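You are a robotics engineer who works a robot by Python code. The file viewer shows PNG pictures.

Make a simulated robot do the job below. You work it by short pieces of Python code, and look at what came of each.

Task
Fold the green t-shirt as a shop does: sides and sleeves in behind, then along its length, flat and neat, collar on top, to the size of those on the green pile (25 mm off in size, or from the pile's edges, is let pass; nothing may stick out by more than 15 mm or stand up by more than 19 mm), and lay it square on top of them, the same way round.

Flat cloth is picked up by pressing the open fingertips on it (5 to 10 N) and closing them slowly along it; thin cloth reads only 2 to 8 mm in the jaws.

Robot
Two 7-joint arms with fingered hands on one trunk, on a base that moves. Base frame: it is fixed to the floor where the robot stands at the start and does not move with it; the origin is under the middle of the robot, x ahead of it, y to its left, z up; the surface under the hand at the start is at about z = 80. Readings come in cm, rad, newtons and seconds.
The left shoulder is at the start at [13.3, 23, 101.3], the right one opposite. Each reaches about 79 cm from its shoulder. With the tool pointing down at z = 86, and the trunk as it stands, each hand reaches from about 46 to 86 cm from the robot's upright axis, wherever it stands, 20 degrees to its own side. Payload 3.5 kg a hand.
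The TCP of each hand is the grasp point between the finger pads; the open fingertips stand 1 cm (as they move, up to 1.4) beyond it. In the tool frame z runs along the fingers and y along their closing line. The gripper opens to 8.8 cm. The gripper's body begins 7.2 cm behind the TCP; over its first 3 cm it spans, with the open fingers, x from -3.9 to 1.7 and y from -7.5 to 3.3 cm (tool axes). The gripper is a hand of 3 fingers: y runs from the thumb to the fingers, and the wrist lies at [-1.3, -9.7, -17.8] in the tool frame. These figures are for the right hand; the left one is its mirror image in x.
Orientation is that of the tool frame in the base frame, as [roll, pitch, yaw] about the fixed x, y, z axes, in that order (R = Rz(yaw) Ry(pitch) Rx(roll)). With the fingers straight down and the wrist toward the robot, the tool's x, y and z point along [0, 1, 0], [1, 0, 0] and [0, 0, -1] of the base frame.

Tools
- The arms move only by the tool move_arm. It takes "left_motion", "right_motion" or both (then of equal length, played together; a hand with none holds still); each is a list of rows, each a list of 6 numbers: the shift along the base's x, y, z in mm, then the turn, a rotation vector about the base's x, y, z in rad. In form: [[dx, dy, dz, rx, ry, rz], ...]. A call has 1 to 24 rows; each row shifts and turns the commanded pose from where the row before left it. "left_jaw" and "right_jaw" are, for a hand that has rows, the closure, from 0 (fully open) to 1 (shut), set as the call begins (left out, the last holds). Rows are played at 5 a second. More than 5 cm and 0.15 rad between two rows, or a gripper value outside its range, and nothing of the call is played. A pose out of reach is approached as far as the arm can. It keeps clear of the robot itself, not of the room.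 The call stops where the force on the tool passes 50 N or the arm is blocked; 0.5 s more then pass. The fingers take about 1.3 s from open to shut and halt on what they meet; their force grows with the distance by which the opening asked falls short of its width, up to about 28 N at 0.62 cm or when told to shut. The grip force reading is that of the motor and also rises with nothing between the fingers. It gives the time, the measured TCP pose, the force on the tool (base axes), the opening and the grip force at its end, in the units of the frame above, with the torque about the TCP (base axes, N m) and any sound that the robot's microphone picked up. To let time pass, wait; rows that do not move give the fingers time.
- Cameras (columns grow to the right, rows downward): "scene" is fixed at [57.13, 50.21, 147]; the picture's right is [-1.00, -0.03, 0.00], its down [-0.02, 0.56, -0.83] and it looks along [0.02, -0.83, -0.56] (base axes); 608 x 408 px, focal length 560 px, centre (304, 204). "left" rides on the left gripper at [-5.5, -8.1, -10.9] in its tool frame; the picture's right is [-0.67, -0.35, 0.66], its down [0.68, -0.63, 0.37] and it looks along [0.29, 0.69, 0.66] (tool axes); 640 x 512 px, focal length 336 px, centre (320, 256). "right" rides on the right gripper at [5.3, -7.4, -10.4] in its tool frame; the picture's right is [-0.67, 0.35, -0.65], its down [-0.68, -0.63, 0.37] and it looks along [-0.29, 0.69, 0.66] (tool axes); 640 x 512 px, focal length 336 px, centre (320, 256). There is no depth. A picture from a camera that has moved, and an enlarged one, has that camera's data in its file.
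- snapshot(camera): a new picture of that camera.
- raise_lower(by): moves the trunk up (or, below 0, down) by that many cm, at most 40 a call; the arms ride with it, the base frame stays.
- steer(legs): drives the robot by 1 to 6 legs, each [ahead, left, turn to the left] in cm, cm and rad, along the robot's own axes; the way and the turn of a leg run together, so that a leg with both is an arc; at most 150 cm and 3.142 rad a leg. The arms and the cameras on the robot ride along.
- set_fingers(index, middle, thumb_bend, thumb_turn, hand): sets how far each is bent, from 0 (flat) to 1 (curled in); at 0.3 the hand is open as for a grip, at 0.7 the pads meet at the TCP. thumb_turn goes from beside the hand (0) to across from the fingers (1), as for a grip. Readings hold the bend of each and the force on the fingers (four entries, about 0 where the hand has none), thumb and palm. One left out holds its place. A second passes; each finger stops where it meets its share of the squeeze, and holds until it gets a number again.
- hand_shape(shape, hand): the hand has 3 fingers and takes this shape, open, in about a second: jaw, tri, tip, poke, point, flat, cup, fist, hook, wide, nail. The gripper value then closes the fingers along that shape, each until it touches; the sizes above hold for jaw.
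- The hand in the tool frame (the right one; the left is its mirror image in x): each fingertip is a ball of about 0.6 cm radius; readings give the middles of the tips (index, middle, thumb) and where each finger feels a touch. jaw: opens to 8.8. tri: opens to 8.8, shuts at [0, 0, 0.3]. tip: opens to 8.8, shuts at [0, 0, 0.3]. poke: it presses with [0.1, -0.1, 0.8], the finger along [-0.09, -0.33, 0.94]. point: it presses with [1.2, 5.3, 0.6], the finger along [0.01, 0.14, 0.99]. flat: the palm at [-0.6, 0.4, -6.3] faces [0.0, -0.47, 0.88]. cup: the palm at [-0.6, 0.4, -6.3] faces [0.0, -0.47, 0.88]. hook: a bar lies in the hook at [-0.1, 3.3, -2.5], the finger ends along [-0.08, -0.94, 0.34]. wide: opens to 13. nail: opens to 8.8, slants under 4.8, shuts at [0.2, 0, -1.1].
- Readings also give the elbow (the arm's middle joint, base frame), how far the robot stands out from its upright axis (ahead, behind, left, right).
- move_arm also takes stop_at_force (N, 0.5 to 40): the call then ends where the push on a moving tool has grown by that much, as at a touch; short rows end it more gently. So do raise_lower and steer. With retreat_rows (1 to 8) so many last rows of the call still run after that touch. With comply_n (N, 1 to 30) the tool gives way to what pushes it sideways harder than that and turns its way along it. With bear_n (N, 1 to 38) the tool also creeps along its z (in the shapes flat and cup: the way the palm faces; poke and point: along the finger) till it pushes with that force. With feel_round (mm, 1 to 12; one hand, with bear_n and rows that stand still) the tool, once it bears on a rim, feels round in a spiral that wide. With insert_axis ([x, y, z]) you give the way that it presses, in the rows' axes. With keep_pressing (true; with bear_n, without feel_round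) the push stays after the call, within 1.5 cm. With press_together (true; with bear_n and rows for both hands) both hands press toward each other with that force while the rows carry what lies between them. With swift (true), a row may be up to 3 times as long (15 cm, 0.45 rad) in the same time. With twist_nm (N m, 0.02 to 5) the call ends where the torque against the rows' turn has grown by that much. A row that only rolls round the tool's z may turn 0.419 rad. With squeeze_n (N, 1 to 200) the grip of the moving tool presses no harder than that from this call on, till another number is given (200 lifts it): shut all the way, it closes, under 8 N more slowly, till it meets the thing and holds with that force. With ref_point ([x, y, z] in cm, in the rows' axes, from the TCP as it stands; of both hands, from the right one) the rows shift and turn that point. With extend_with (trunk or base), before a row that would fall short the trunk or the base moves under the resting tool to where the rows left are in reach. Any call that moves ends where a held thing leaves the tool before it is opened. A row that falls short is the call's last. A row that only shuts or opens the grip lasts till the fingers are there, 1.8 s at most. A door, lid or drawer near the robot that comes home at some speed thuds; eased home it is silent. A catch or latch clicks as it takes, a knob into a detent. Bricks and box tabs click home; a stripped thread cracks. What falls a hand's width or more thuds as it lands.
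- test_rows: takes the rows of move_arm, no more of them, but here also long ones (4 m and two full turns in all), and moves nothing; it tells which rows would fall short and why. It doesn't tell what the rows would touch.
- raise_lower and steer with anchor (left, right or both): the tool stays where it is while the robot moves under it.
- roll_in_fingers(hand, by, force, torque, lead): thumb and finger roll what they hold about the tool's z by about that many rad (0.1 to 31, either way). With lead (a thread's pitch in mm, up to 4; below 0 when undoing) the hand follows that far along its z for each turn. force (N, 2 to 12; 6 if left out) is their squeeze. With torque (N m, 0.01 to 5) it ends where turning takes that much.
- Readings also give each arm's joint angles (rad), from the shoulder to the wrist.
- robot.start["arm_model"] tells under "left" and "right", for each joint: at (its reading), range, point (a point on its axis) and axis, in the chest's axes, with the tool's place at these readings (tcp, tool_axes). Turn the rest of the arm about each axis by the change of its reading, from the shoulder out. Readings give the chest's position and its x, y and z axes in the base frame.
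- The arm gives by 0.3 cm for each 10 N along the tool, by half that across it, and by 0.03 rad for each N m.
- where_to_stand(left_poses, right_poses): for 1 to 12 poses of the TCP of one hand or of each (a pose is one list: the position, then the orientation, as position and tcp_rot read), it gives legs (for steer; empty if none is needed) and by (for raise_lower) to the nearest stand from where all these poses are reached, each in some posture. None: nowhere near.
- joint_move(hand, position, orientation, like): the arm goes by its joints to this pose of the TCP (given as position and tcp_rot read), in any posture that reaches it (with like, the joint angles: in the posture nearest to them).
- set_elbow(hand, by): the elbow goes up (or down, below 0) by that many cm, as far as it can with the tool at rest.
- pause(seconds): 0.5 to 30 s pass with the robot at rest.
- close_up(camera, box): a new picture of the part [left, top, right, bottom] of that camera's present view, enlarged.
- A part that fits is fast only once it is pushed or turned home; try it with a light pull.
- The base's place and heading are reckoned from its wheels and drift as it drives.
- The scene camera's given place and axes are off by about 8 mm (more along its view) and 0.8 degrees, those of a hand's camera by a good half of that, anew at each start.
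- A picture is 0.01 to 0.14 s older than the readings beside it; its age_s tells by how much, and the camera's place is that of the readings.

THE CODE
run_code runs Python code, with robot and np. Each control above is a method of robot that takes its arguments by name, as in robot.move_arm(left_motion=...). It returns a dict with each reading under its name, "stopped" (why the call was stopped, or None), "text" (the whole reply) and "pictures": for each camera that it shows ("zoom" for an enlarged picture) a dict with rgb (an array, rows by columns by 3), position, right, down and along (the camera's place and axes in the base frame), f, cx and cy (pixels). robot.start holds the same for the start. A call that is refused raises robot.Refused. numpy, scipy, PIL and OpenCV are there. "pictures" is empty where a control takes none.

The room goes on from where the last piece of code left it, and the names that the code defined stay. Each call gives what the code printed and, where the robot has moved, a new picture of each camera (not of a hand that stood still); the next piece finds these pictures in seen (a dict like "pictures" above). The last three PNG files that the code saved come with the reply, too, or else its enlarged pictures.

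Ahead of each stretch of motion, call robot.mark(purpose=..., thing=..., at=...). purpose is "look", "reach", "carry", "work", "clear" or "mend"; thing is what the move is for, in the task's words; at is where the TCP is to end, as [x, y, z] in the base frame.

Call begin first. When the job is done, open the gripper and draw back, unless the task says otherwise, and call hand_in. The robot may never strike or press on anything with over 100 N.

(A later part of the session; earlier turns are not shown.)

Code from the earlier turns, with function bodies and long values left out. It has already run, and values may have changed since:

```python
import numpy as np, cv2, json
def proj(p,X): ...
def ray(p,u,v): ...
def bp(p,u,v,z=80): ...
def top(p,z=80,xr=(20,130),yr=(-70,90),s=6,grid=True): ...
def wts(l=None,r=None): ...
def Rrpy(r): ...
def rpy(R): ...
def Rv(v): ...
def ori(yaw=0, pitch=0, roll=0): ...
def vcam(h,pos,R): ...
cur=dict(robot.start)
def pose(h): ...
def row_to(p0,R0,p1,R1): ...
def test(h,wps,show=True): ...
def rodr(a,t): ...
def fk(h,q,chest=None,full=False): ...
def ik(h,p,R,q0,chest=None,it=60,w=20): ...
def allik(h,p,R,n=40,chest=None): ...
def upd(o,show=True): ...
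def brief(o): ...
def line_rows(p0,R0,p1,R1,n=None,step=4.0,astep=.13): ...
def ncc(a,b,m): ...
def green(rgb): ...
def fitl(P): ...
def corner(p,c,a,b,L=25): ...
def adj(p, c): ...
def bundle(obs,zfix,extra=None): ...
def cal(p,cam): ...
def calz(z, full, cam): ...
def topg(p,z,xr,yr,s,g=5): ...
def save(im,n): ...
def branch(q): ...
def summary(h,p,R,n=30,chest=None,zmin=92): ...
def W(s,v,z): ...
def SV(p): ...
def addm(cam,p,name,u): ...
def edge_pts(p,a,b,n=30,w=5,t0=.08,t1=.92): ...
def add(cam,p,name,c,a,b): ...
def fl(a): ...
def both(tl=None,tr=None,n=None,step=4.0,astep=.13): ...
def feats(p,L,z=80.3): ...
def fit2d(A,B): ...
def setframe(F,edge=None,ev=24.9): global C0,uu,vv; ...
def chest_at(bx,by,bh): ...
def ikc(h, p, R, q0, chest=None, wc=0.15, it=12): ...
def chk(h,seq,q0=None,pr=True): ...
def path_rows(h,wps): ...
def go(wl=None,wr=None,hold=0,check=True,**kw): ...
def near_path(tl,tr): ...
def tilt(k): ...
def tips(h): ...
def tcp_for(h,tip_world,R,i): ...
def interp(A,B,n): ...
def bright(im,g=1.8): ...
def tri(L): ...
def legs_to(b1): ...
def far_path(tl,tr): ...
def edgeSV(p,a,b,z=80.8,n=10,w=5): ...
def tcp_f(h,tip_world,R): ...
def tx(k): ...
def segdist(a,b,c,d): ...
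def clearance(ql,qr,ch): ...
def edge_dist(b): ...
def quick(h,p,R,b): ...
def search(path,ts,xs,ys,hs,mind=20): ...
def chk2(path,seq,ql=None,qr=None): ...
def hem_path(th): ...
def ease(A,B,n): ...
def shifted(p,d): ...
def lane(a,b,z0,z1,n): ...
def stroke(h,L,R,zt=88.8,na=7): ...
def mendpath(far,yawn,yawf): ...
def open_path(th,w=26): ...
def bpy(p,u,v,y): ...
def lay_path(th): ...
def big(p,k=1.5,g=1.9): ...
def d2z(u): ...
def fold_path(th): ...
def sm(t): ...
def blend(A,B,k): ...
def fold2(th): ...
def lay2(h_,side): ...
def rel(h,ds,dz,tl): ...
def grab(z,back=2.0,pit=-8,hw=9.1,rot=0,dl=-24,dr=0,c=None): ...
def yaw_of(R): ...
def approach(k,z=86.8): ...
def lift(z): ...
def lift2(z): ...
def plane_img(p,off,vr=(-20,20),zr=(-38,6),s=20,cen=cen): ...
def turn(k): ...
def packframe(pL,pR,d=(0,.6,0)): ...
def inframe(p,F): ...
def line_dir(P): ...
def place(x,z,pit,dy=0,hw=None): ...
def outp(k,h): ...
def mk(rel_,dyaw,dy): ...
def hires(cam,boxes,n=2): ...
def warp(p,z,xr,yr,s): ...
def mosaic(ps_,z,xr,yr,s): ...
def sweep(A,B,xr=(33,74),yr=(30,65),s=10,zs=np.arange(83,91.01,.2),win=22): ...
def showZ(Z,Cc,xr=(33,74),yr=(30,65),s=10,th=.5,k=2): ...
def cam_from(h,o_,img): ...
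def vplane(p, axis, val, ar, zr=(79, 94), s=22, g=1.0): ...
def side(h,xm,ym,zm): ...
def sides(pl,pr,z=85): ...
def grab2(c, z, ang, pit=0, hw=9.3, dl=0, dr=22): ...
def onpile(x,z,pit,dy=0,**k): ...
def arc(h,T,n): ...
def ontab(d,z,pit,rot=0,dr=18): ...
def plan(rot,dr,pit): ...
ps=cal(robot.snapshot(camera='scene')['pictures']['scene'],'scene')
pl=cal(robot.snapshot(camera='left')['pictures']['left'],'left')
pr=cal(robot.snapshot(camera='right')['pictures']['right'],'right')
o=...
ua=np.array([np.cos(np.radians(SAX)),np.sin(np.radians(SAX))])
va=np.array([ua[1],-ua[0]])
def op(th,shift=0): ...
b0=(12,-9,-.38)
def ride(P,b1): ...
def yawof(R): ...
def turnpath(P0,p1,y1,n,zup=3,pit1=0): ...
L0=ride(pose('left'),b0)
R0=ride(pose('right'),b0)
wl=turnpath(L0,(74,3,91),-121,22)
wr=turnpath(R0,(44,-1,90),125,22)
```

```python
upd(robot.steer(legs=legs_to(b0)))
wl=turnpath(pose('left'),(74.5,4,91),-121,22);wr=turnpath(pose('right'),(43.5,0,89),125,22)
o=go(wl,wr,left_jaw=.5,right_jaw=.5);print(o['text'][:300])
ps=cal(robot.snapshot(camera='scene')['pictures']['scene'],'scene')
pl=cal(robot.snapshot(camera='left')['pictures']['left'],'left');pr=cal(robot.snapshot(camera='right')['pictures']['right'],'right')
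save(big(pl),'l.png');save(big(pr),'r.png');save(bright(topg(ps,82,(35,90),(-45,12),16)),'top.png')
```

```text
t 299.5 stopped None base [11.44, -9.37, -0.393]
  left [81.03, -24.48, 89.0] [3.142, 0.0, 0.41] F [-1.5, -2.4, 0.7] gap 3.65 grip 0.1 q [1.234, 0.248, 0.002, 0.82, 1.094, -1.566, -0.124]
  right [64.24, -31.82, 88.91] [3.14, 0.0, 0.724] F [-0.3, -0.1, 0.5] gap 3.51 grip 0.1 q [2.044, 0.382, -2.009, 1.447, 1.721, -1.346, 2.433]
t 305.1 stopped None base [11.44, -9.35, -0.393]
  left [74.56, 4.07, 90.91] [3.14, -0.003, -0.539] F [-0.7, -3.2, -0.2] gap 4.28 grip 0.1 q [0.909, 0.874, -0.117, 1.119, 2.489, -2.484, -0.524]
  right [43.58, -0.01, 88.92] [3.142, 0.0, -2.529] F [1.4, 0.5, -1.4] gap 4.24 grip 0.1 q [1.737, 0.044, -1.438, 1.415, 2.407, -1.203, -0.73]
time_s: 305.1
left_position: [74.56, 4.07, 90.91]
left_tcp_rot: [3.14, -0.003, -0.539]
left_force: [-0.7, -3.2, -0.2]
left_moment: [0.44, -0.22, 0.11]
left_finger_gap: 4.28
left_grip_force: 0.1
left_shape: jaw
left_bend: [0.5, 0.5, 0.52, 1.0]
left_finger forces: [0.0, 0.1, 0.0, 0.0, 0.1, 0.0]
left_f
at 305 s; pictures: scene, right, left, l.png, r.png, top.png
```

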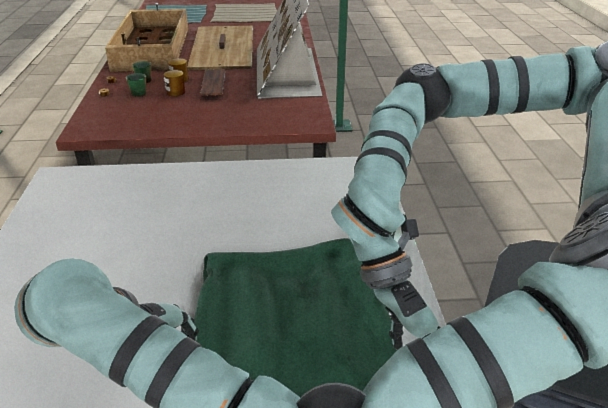

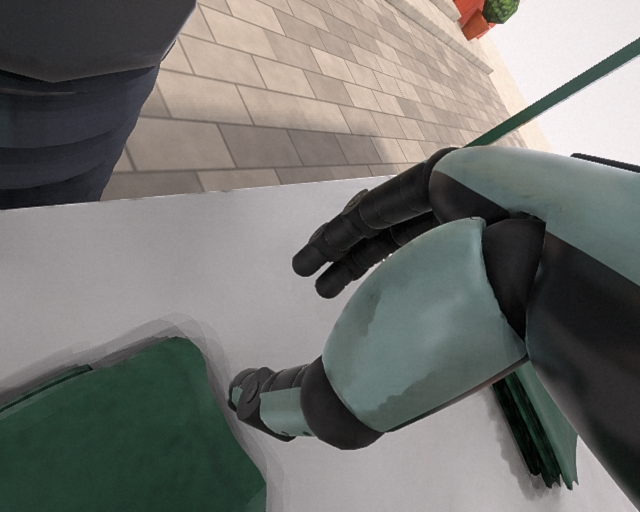

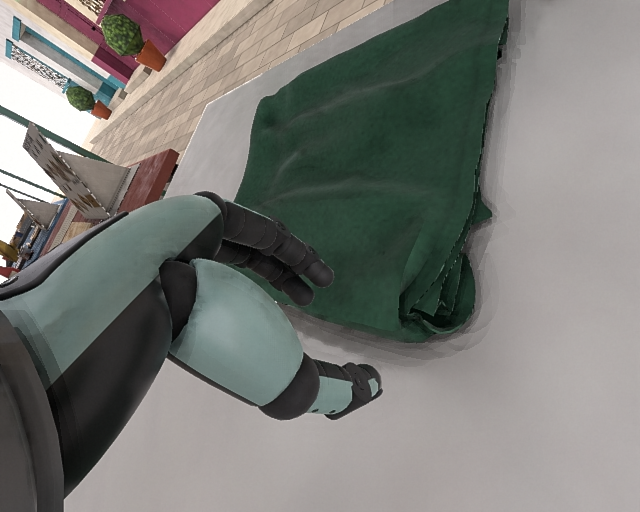

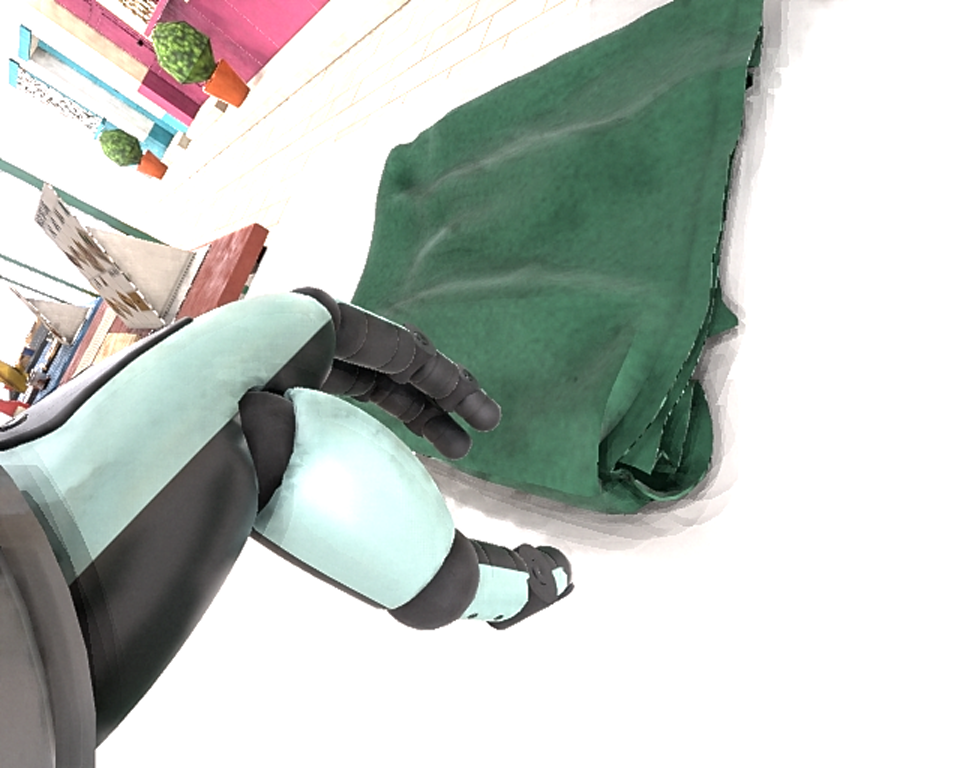

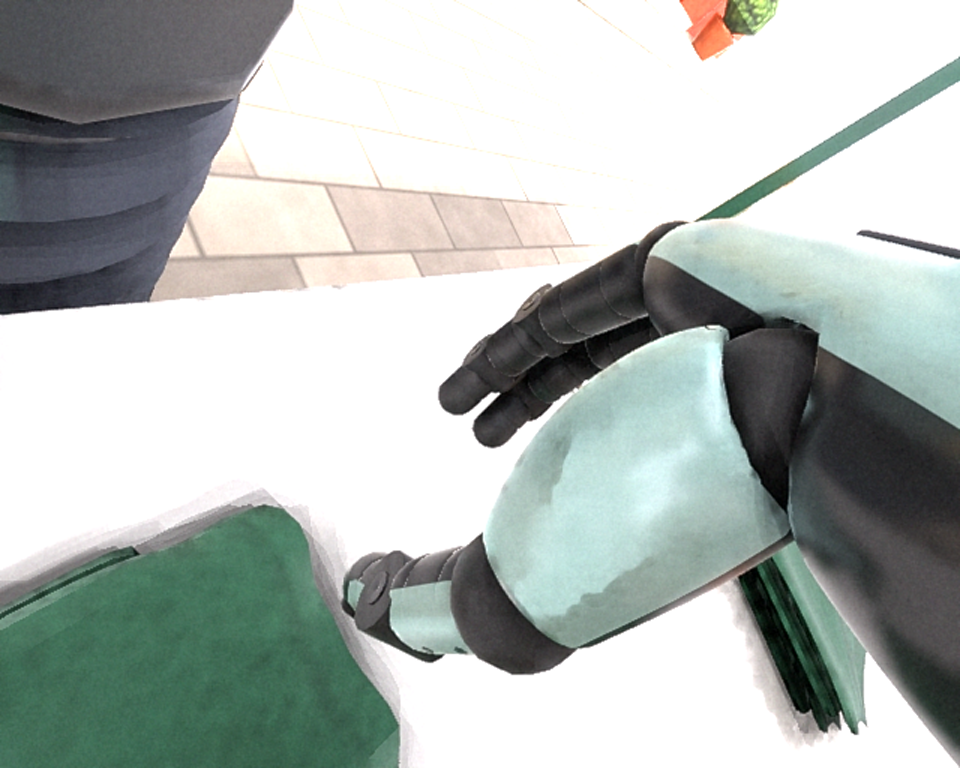

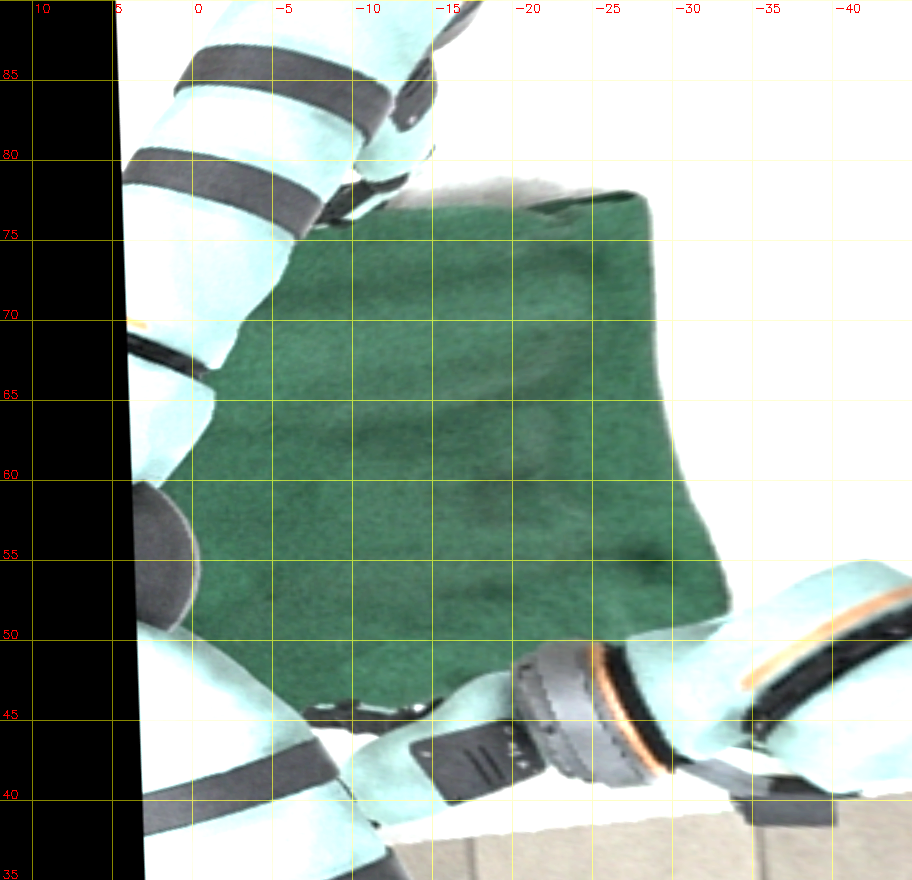

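```python
zl=hires('left',[[370,190,530,350]],n=3)[0];zl['rgb']=zl['rgb'].astype(np.uint8)
save(big(zl,1.6,2.3),'zl.png')
zr=hires('right',[[0,290,280,512]],n=3)[0];zr['rgb']=zr['rgb'].astype(np.uint8)
save(big(zr,1.5,2.2),'zr.png')
a=bright(topg(pl,82,(38,82),(-14,12),20,2),2.0);b=bright(topg(pr,81.5,(38,82),(-14,12),20,2),2.0)
save(np.hstack([a,b]),'top.png')
print(zl['rgb'].shape,zr['rgb'].shape)
```

```text
(512, 640, 3) (512, 640, 3)
at 305 s; pictures: zl.png, zr.png, top.png
```

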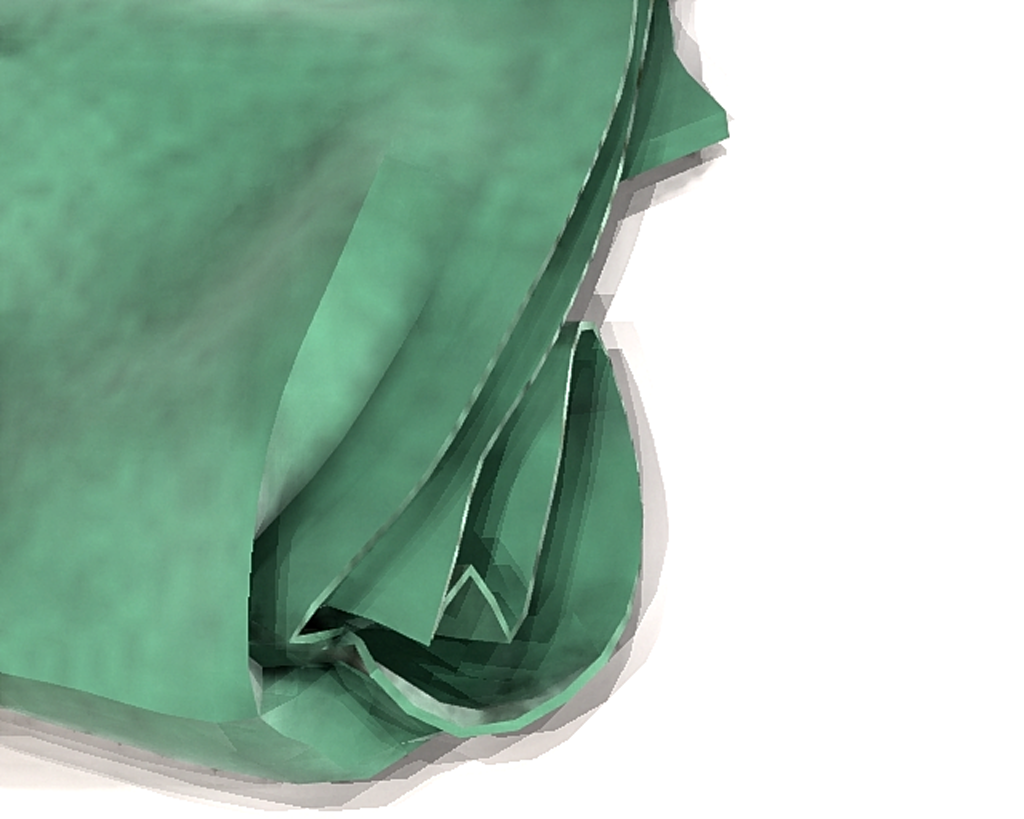

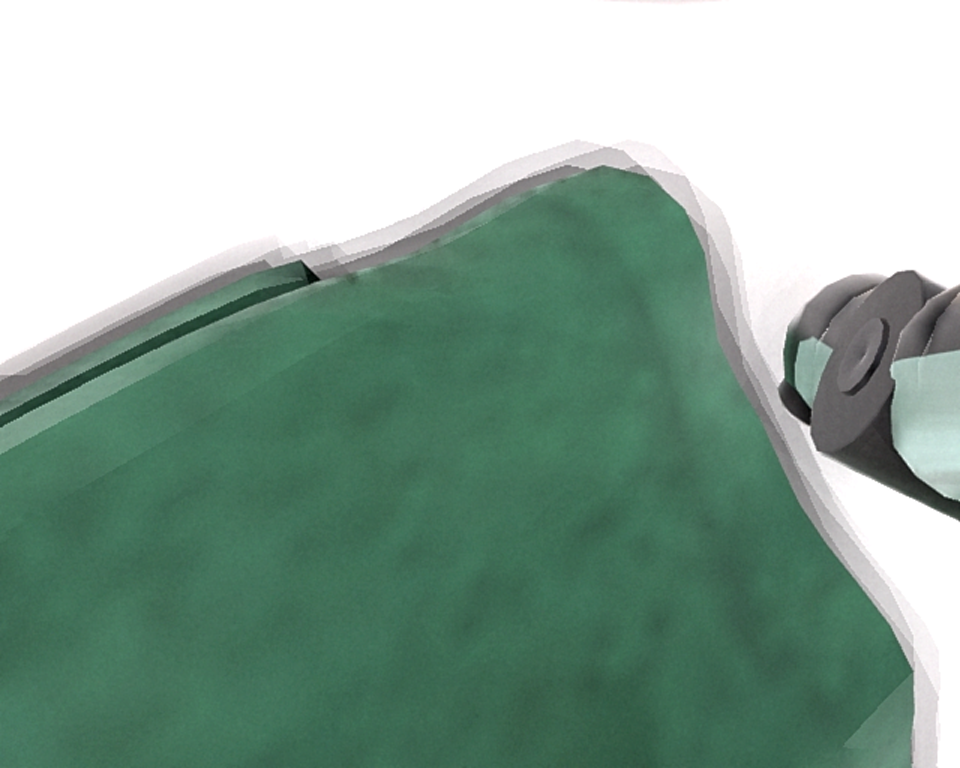

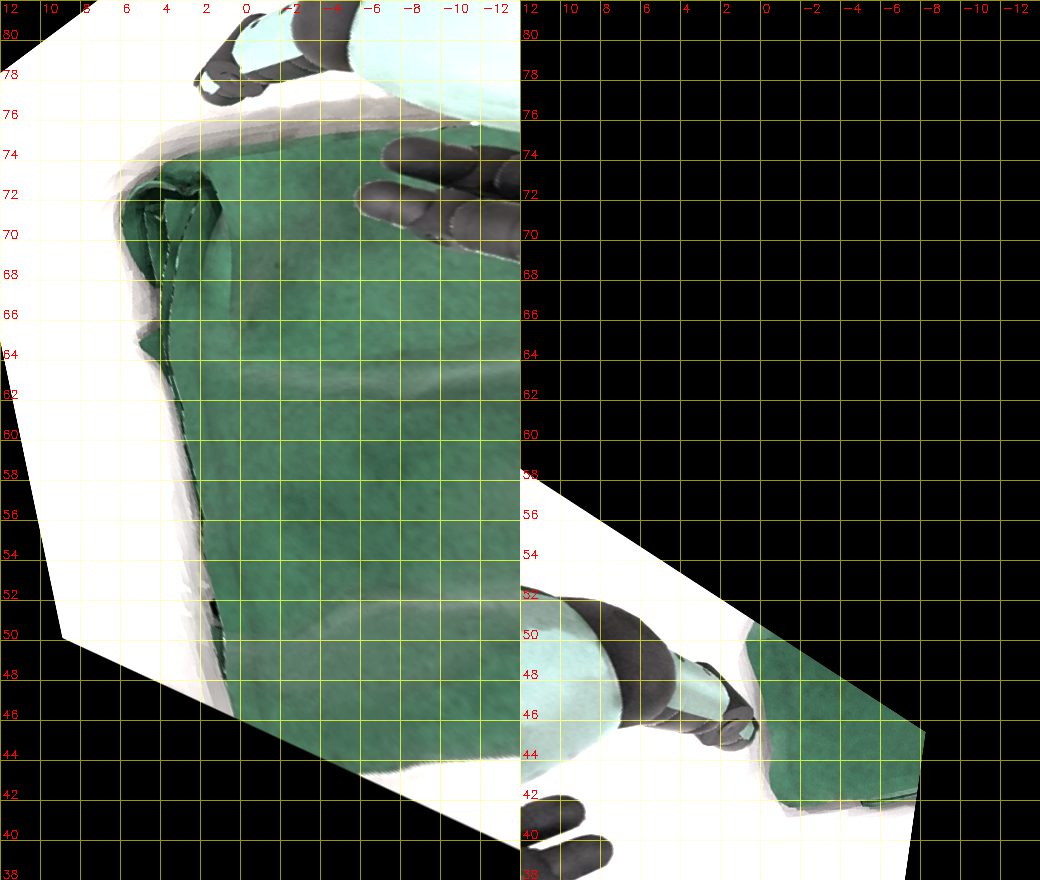

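```python
print('cams',pl['position'],pr['position'])
for nm,(u,v) in dict(corner=(603,167),c2=(655,180),c3=(700,240),strip=(303,262),strip2=(0,395),e2=(912,668)).items():
    print(nm,[bp(zr,u/1.5,v/1.5,z).round(1).tolist() for z in (80.5,81.5,82.5)])
for nm,(u,v) in dict(collar=(728,125),shoulder=(622,183),seam=(587,325),loopmax=(642,510),loopb=(470,735),topcorner=(297,640),inner=(512,640),side=(330,780),ridge=(250,660)).items():
    print(nm,[bp(zl,u/1.6,v/1.6,z).round(1).tolist() for z in (80.5,82,83.5)])
```

```text
cams [ 73.88065592  14.29214408 102.18889786] [43.18635338 -8.21082647 98.41178945]
corner [[41.6, -1.0, 80.5], [41.7, -1.4, 81.5], [41.8, -1.8, 82.5]]
c2 [[42.0, -0.3, 80.5], [42.1, -0.8, 81.5], [42.2, -1.2, 82.5]]
c3 [[43.1, 0.1, 80.5], [43.1, -0.4, 81.5], [43.1, -0.9, 82.5]]
strip [[41.7, -4.9, 80.5], [41.7, -5.1, 81.5], [41.8, -5.3, 82.5]]
strip2 [[42.1, -7.8, 80.5], [42.1, -7.8, 81.5], [42.2, -7.8, 82.5]]
e2 [[50.3, 1.3, 80.5], [49.9, 0.8, 81.5], [49.5, 0.2, 82.5]]
collar [[64.1, 4.4, 80.5], [64.8, 5.1, 82.0], [65.5, 5.8, 83.5]]
shoulder [[65.1, 3.3, 80.5], [65.7, 4.1, 82.0], [66.3, 4.8, 83.5]]
seam [[67.2, 3.6, 80.5], [67.6, 4.3, 82.0], [68.1, 5.0, 83.5]]
loopmax [[69.4, 5.1, 80.5], [69.8, 5.7, 82.0], [70.1, 6.3, 83.5]]
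loopb [[72.9, 4.0, 80.5], [72.9, 4.7, 82.0], [73.0, 5.4, 83.5]]
topcorner [[72.5, 1.2, 80.5], [72.6, 2.1, 82.0], [72.7, 3.0, 83.5]]
inner [[71.5, 4.1, 80.5], [71.7, 4.8, 82.0], [71.9, 5.5, 83.5]]
side [[74.1, 2.4, 80.5], [74.1, 3.2, 82.0], [74.1, 4.1, 83.5]]
ridge [[73.0, 0.6, 80.5], [73.1, 1.6, 82.0], [73.1, 2.5, 83.5]]
at 305 s; pictures: none, as the robot has not moved
```

```python
pl0,pr0,zl0,zr0=pl,pr,zl,zr
dR=np.array([np.cos(np.radians(128)),np.sin(np.radians(128))]);Nc=np.array([42.3,-.7])
TR=(np.r_[Nc-dR*1.1,85.0],ori(128,-5));TL=(np.array([72.1,4.5,86.0]),ori(-110,14))
o=go(interp(pose('left'),TL,5),interp(pose('right'),TR,5));print(tips('left').round(1),tips('right').round(1))
pl=cal(robot.snapshot(camera='left')['pictures']['left'],'left');pr=cal(robot.snapshot(camera='right')['pictures']['right'],'right')
save(big(pl,1.6,2.2),'l.png');save(big(pr,1.6,2.0),'r.png')
```

```text
t 306.6 stopped None base [11.44, -9.35, -0.393]
  left [72.06, 4.56, 85.99] [2.899, 0.002, -0.353] F [0.9, -4.0, 0.4] gap 4.28 grip 0.1 q [0.677, 0.792, 0.091, 1.169, 2.424, -2.283, -0.613]
  right [42.99, -1.57, 85.0] [-3.056, -0.003, -2.479] F [1.4, 1.0, -1.7] gap 4.24 grip 0.0 q [1.705, 0.03, -1.511, 1.433, 2.316, -1.196, -0.742]
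[[70.6  2.1 86.4]
 [72.   1.6 86.4]
 [73.   7.  85.1]] [[40.9  0.3 84.4]
 [42.   1.1 84.4]
 [44.7 -3.8 85.1]]
at 307 s; pictures: scene, right, left, l.png, r.png
```

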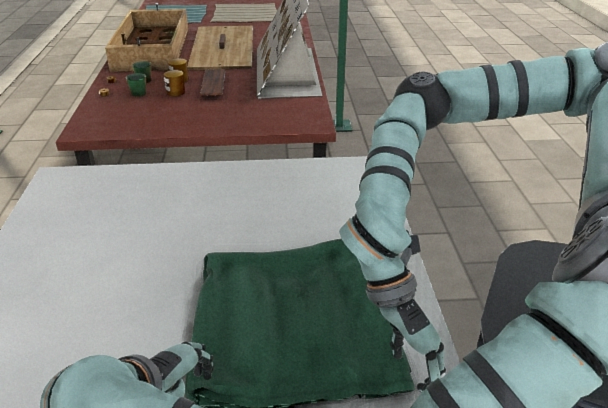

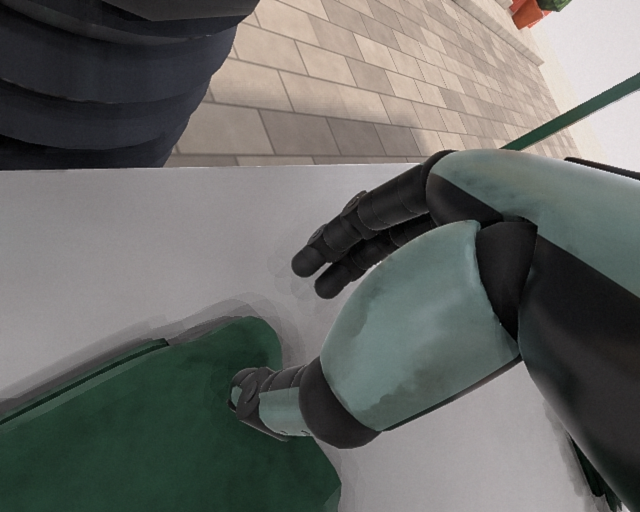

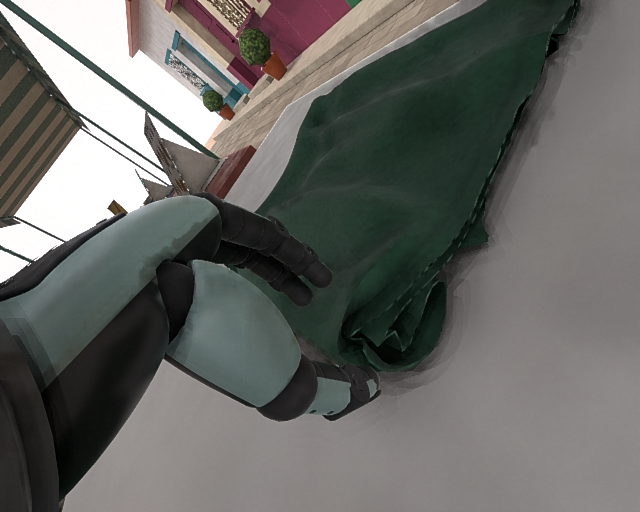

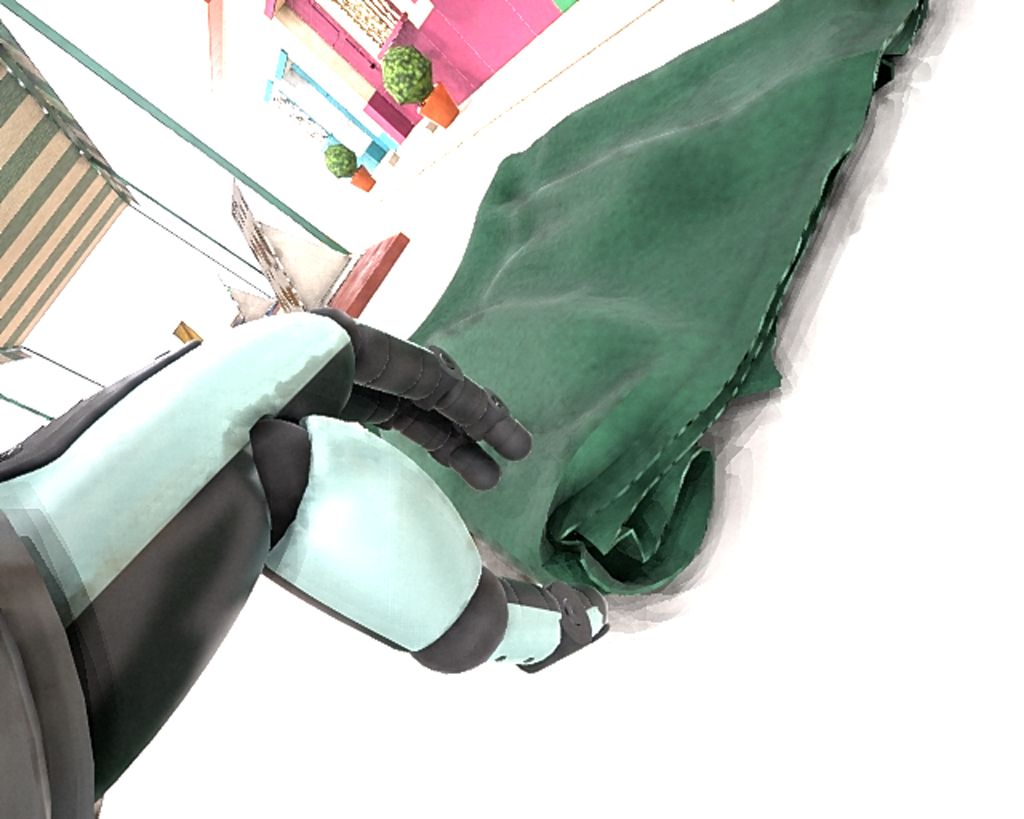

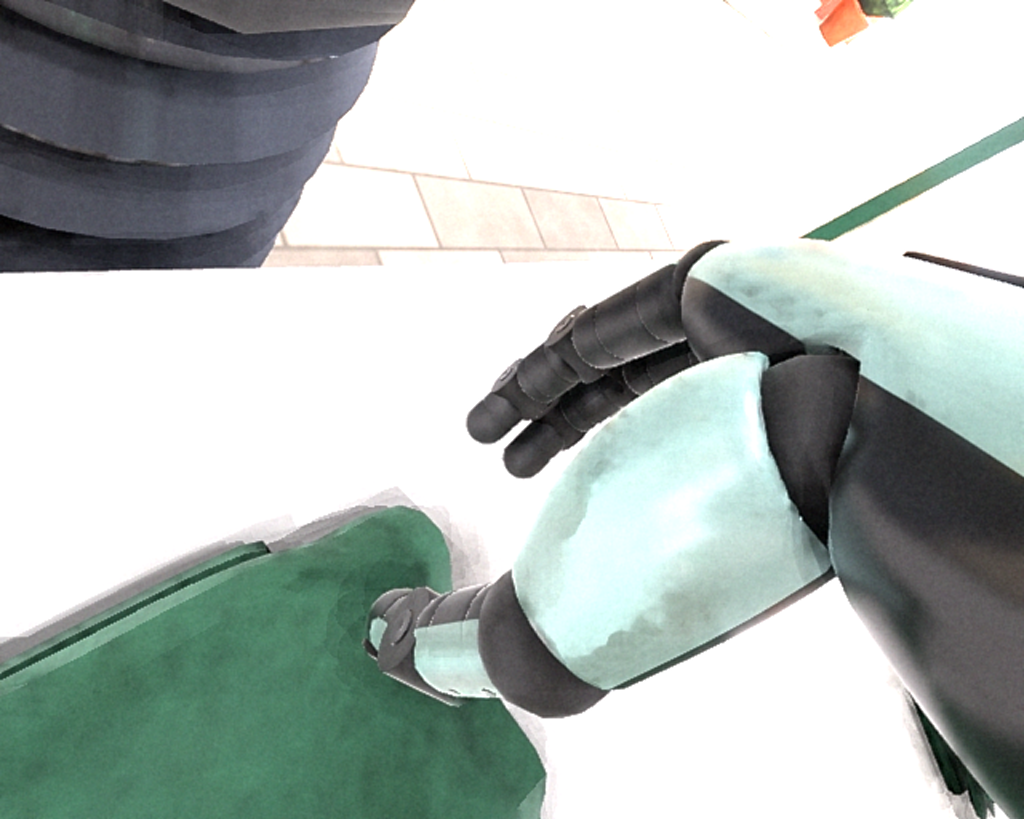

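```python
zl=hires('left',[[320,220,510,390]],n=3)[0];zl['rgb']=zl['rgb'].astype(np.uint8);save(big(zl,1.6,2.6),'zl.png')
zs=hires('scene',[[370,320,460,408]],n=3)[0];zs['rgb']=zs['rgb'].astype(np.uint8);save(big(zs,1.5,2.2),'zs.png')
print(tri([(zr0,(603/1.5,167/1.5)),(pr,(400/1.6,507/1.6))]),tri([(zr0,(303/1.5,262/1.5)),(pr,(263/1.6,542/1.6))]))
```

```text
(array([41.66320917, -1.15727632, 80.77876443]), [0.03, 0.03]) (array([41.63244447, -4.81852588, 80.04799649]), [0.02, 0.02])
at 307 s; pictures: zl.png, zs.png
```

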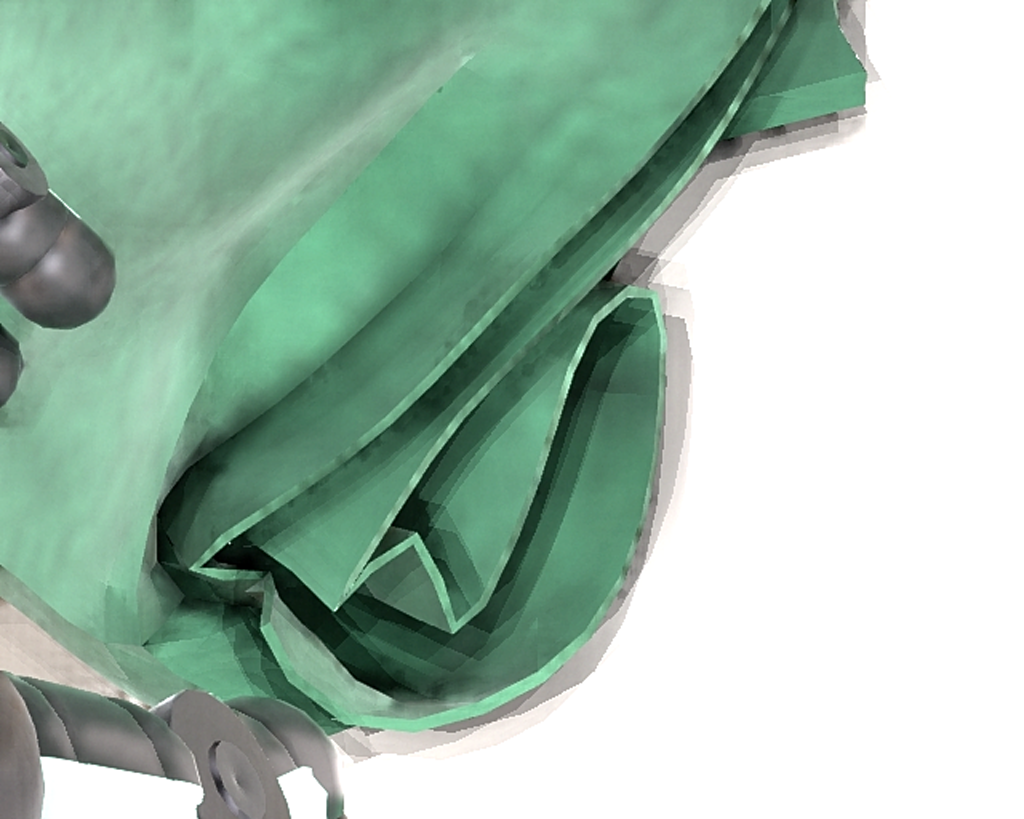

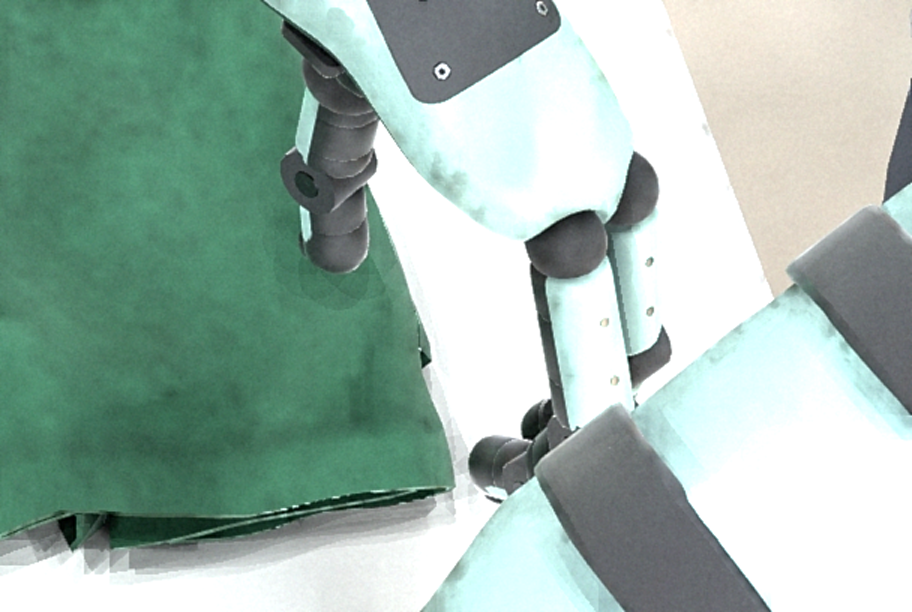

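```python
M=dict(collar=((728,137),(865,107)),seam=((587,325),(635,290)),topc=((297,640),(192,568)),in1=((433,642),(337,609)),peak=((470,570),(415,535)),in2=((512,640),(453,632)),out1=((352,640),(263,625)),out2=((470,735),(415,728)))
for k,(a,b) in M.items(): 
    X,e=tri([(zl0,np.array(a)/1.6),(zl,np.array(b)/1.6)]);print(k,X.round(1),e)
for z in (80.5,81.2):print([bp(zl,u/1.6,v/1.6,z).round(1).tolist() for u,v in[(415,728),(540,680),(625,580),(663,370)]])
# scene offset from the right thumb tip
t=tips('right')[2];print(t,bp(zs,337/1.5,243/1.5,t[2]),bp(zs,453/1.5,489/1.5,80.8),bp(zs,431/1.5,360/1.5,80.3),bp(zs,75/1.5,548/1.5,80.3))
```

```text
collar [64.1  4.2 80. ] [0.01, 0.01]
seam [67.2  3.7 80.8] [0.03, 0.03]
topc [72.6  2.7 83. ] [0.03, 0.03]
in1 [72.   3.9 82.1] [0.02, 0.02]
peak [70.9  3.7 81.5] [0.04, 0.04]
in2 [71.5  4.2 80.7] [0.01, 0.01]
out1 [72.5  3.1 82.2] [0.19, 0.19]
out2 [72.8  3.6 79.7] [0.03, 0.03]
[[72.6, 4.3, 80.5], [71.4, 5.3, 80.5], [70.0, 5.5, 80.5], [67.8, 4.4, 80.5]]
[[72.5, 4.9, 81.2], [71.3, 5.8, 81.2], [70.0, 6.0, 81.2], [68.0, 5.0, 81.2]]
[44.68948137 -3.76405056 85.05749095] [45.88898486 -3.05577437 85.05749095] [43.42382509 -0.43240145 80.8       ] [43.37154357 -4.06596575 80.3       ] [51.1126409  0.8613599 80.3      ]
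at 307 s; pictures: none, as the robot has not moved
```

```python
robot.mark(purpose='mend',thing='green t-shirt hem corners (pinch)',at=[57,1,81.4])
Nc=np.array([42.2,-1.0])
TR=(np.r_[Nc-dR*1.0,81.27],ori(128,-6));TL=(np.array([71.6,4.4,81.85]),ori(-110,18))
o=go(interp(pose('left'),TL,6),interp(pose('right'),TR,6),hold=1);print(tips('left').round(2),tips('right').round(2))
a=big(robot.snapshot(camera='left')['pictures']['left'],1,2.3);b=big(robot.snapshot(camera='right')['pictures']['right'],1,2.0);save(np.hstack([a,b]),'pre.png')
```

```text
t 308.3 stopped None base [11.44, -9.35, -0.393]
  left [71.56, 4.31, 81.9] [2.827, -0.002, -0.345] F [0.6, -4.2, -0.2] gap 4.28 grip 0.1 q [0.644, 0.719, 0.136, 1.073, 2.372, -2.258, -0.747]
  right [42.77, -1.79, 81.34] [-3.04, 0.002, -2.48] F [1.8, 0.0, -0.1] gap 4.26 grip 0.1 q [1.653, 0.0, -1.573, 1.4, 2.253, -1.143, -0.78]
[[70.14  1.9  82.51]
 [71.51  1.37 82.5 ]
 [72.48  6.72 80.8 ]] [[40.64  0.1  80.65]
 [41.78  0.91 80.72]
 [44.61 -4.12 81.41]]
at 308 s; pictures: scene, right, left, pre.png
```

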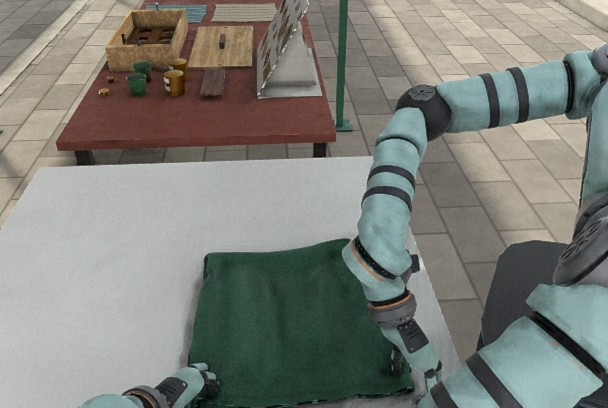

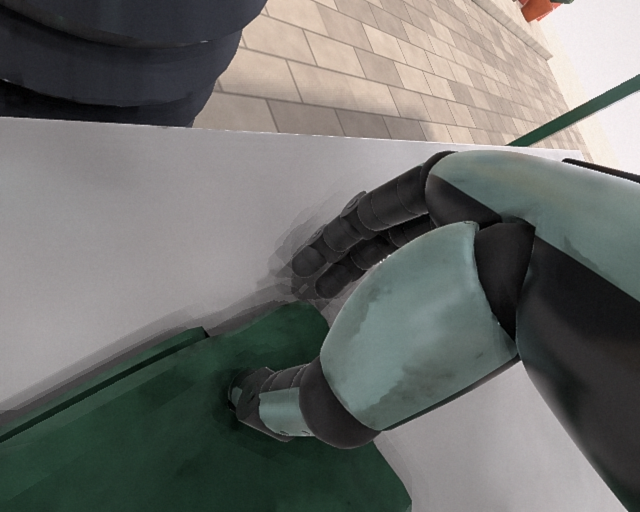

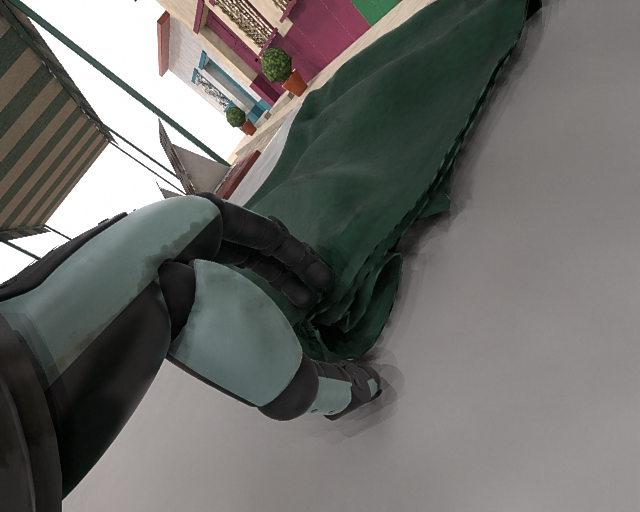

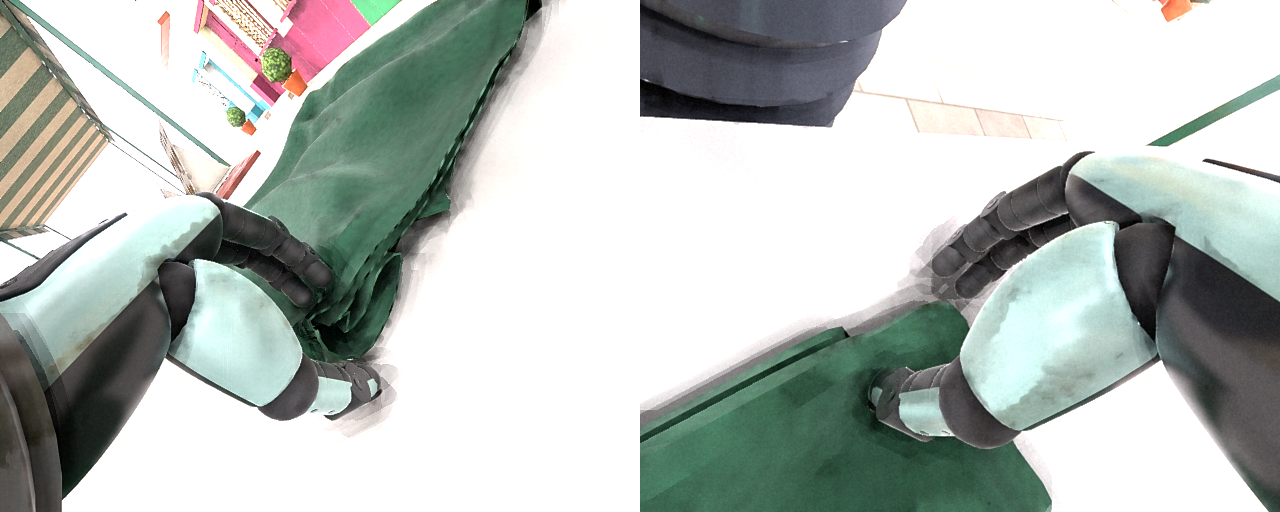

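```python
dL=np.array([np.cos(np.radians(-110)),np.sin(np.radians(-110))])
PL,PR=pose('left'),pose('right')
wl=[(PL[0]+np.r_[dL*.8,-.8]*min(1,k/8),PL[1]) for k in range(1,12)];wr=[(PR[0]+np.r_[-dR*1.2,-.35]*min(1,k/8),PR[1]) for k in range(1,12)]
o=go(wl,wr,left_jaw=1,right_jaw=1,squeeze_n=7.5,check=False)
robot.mark(purpose='mend',thing='green t-shirt: open the length fold',at=[58,-2,88])
PL,PR=pose('left'),pose('right')
TL=(PL[0]+np.r_[-ua*2.5+va*.3,7],ori(-100,6));TR=(PR[0]+np.r_[-ua*2.5,7],ori(119,0))
o=go([PL]+interp(PL,TL,6),[PR]+interp(PR,TR,6),left_jaw=1,right_jaw=1,squeeze_n=15)
a=big(robot.snapshot(camera='left')['pictures']['left'],1,2.3);b=big(robot.snapshot(camera='right')['pictures']['right'],1,2.0);save(np.hstack([a,b]),'pre.png')
z=robot.close_up(camera='scene',box=[160,230,460,408])['pictures']['zoom'];save(big(z,1.6,1.8),'zs.png')
```

```text
t 311.0 stopped None base [11.44, -9.35, -0.393]
  left [71.39, 3.64, 81.33] [2.826, -0.003, -0.344] F [1.3, -3.3, 4.8] gap 0.0 grip 5.4 q [0.648, 0.682, 0.162, 1.068, 2.334, -2.269, -0.749]
  right [43.58, -2.78, 81.25] [-3.035, 0.004, -2.48] F [3.3, -0.2, 6.5] gap 0.0 grip 7.6 q [1.641, 0.019, -1.569, 1.388, 2.262, -1.162, -0.805]
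t 312.9 stopped None base [11.44, -9.35, -0.393]
  left [72.04, 1.19, 88.16] [3.032, 0.003, -0.178] F [0.6, -3.2, 1.0] gap 0.0 grip 14.5 q [0.665, 0.775, 0.072, 1.407, 2.189, -2.117, -0.396]
  right [43.93, -5.3, 88.01] [3.142, 0.0, -2.63] F [1.9, 0.5, -1.8] gap 0.0 grip 15.0 q [1.696, 0.223, -1.484, 1.588, 2.339, -1.103, -0.693]
at 313 s; pictures: scene, right, left, pre.png, zs.png
```

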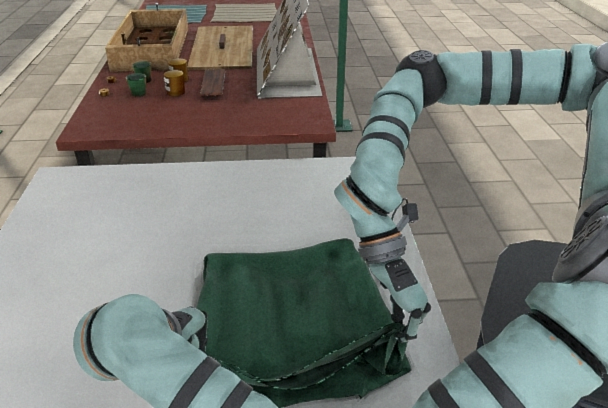

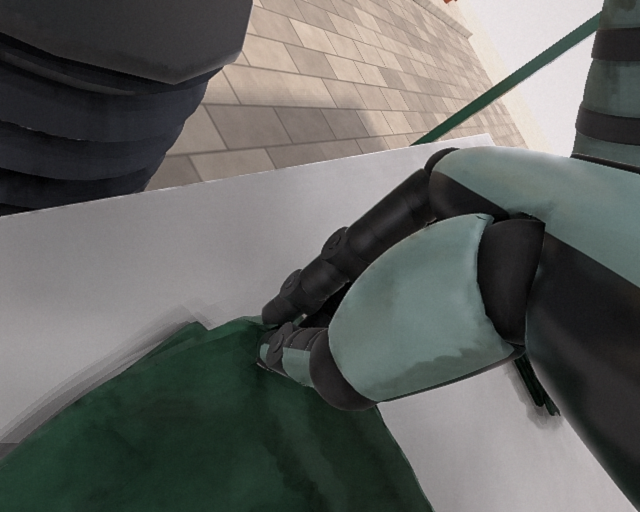

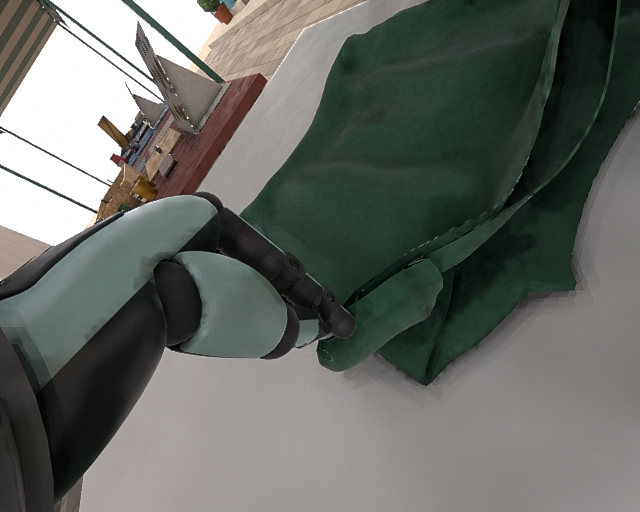

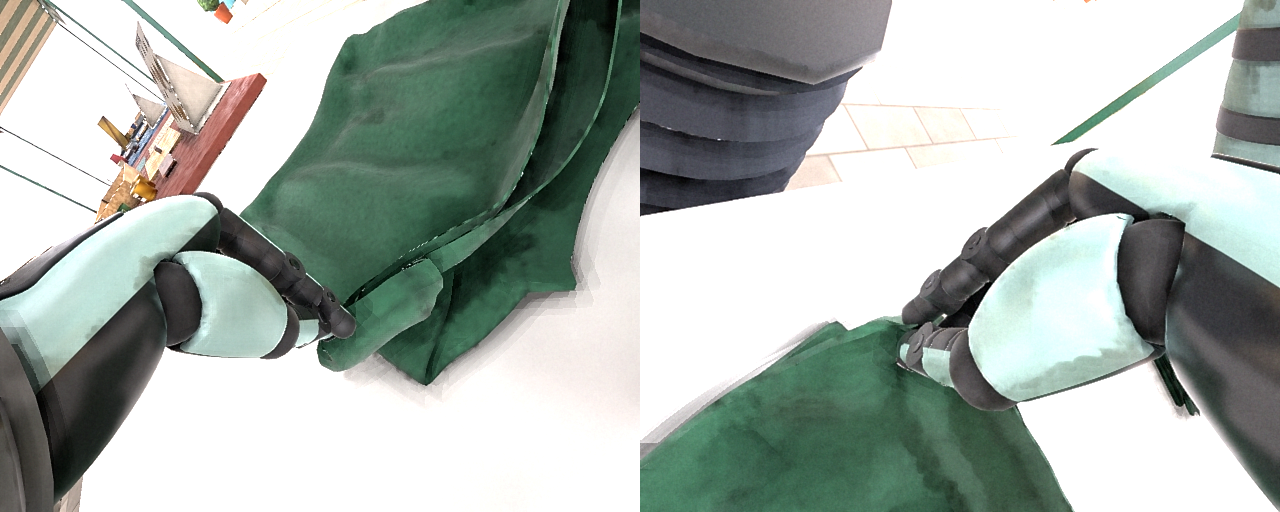

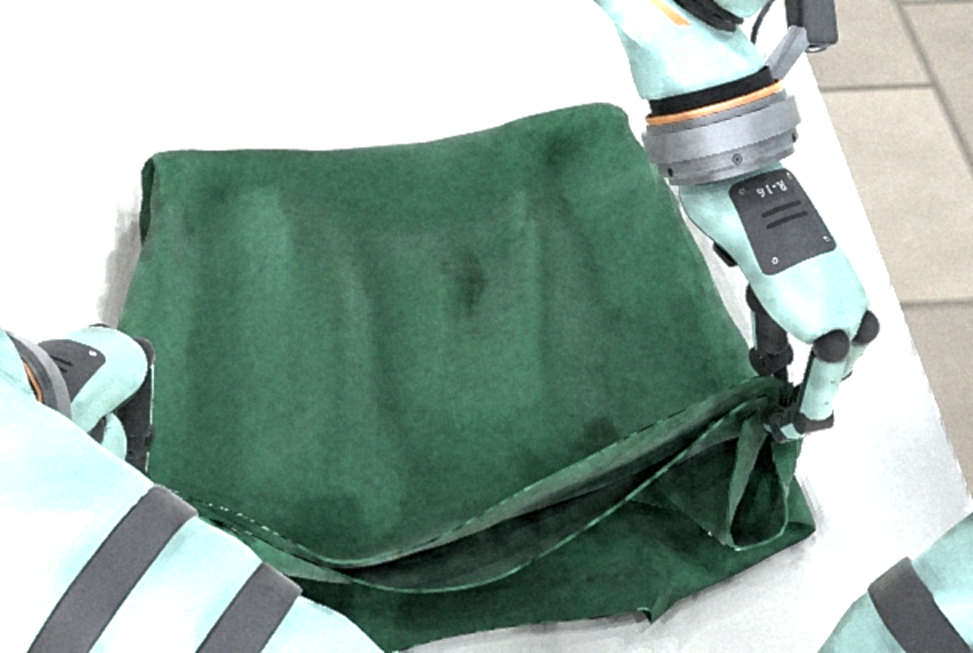

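```python
robot.mark(purpose='mend',thing='green t-shirt: open the length fold',at=[64,-42,104])
PL,PR=pose('left'),pose('right')
def liftp(P,dv,y1,p0,n=8):
    y0=yawof(P[1]);out=[]
    for k in np.arange(1,n+1)/n:
        out.append((P[0]+np.r_[-ua*11*k**1.4+va*dv*k,16*np.sin(k*np.pi/2)**1.1],ori(y0+(y1-y0)*k,p0*(1-k))))
    return out
o=go(liftp(PL,.6,-83,6),liftp(PR,-.3,101,0))
b=cur['robot x, y, heading'];b1=(b[0]+4.3,b[1]-33,b[2])
o=upd(robot.steer(legs=legs_to(b1)));print(edge_dist(cur['robot x, y, heading']))
ps=cal(robot.snapshot(camera='scene')['pictures']['scene'],'scene')
z=robot.close_up(camera='scene',box=[120,130,520,408])['pictures']['zoom'];save(big(z,1.8,1.9),'zs.png')
save(bright(topg(ps,81.3,(35,90),(-45,12),16)),'top.png')
```

```text
t 316.0 stopped None base [11.44, -9.35, -0.393]
  left [74.47, -9.56, 104.13] [-3.135, 0.0, 0.12] F [-1.3, -2.0, 1.4] gap 0.0 grip 15.1 q [1.145, 0.831, -0.206, 1.428, 2.086, -2.073, 0.22]
  right [45.41, -16.14, 104.03] [-3.14, -0.004, -2.953] F [2.0, 0.5, -2.2] gap 0.0 grip 15.4 q [1.908, 0.717, -1.333, 1.866, 2.574, -1.18, -0.414]
t 318.7 stopped None base [15.19, -42.89, -0.394]
  left [78.53, -43.62, 104.1] [-3.133, 0.002, 0.119] F [-1.1, -1.8, 0.4] gap 0.0 grip 15.3 q [1.143, 0.826, -0.202, 1.424, 2.084, -2.079, 0.222]
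  right [49.44, -50.13, 104.01] [3.14, -0.003, -2.957] F [2.2, 0.8, -2.1] gap 0.0 grip 15.1 q [1.904, 0.717, -1.333, 1.866, 2.574, -1.18, -0.415]
24.28312
at 319 s; pictures: scene, right, left, zs.png, top.png
```

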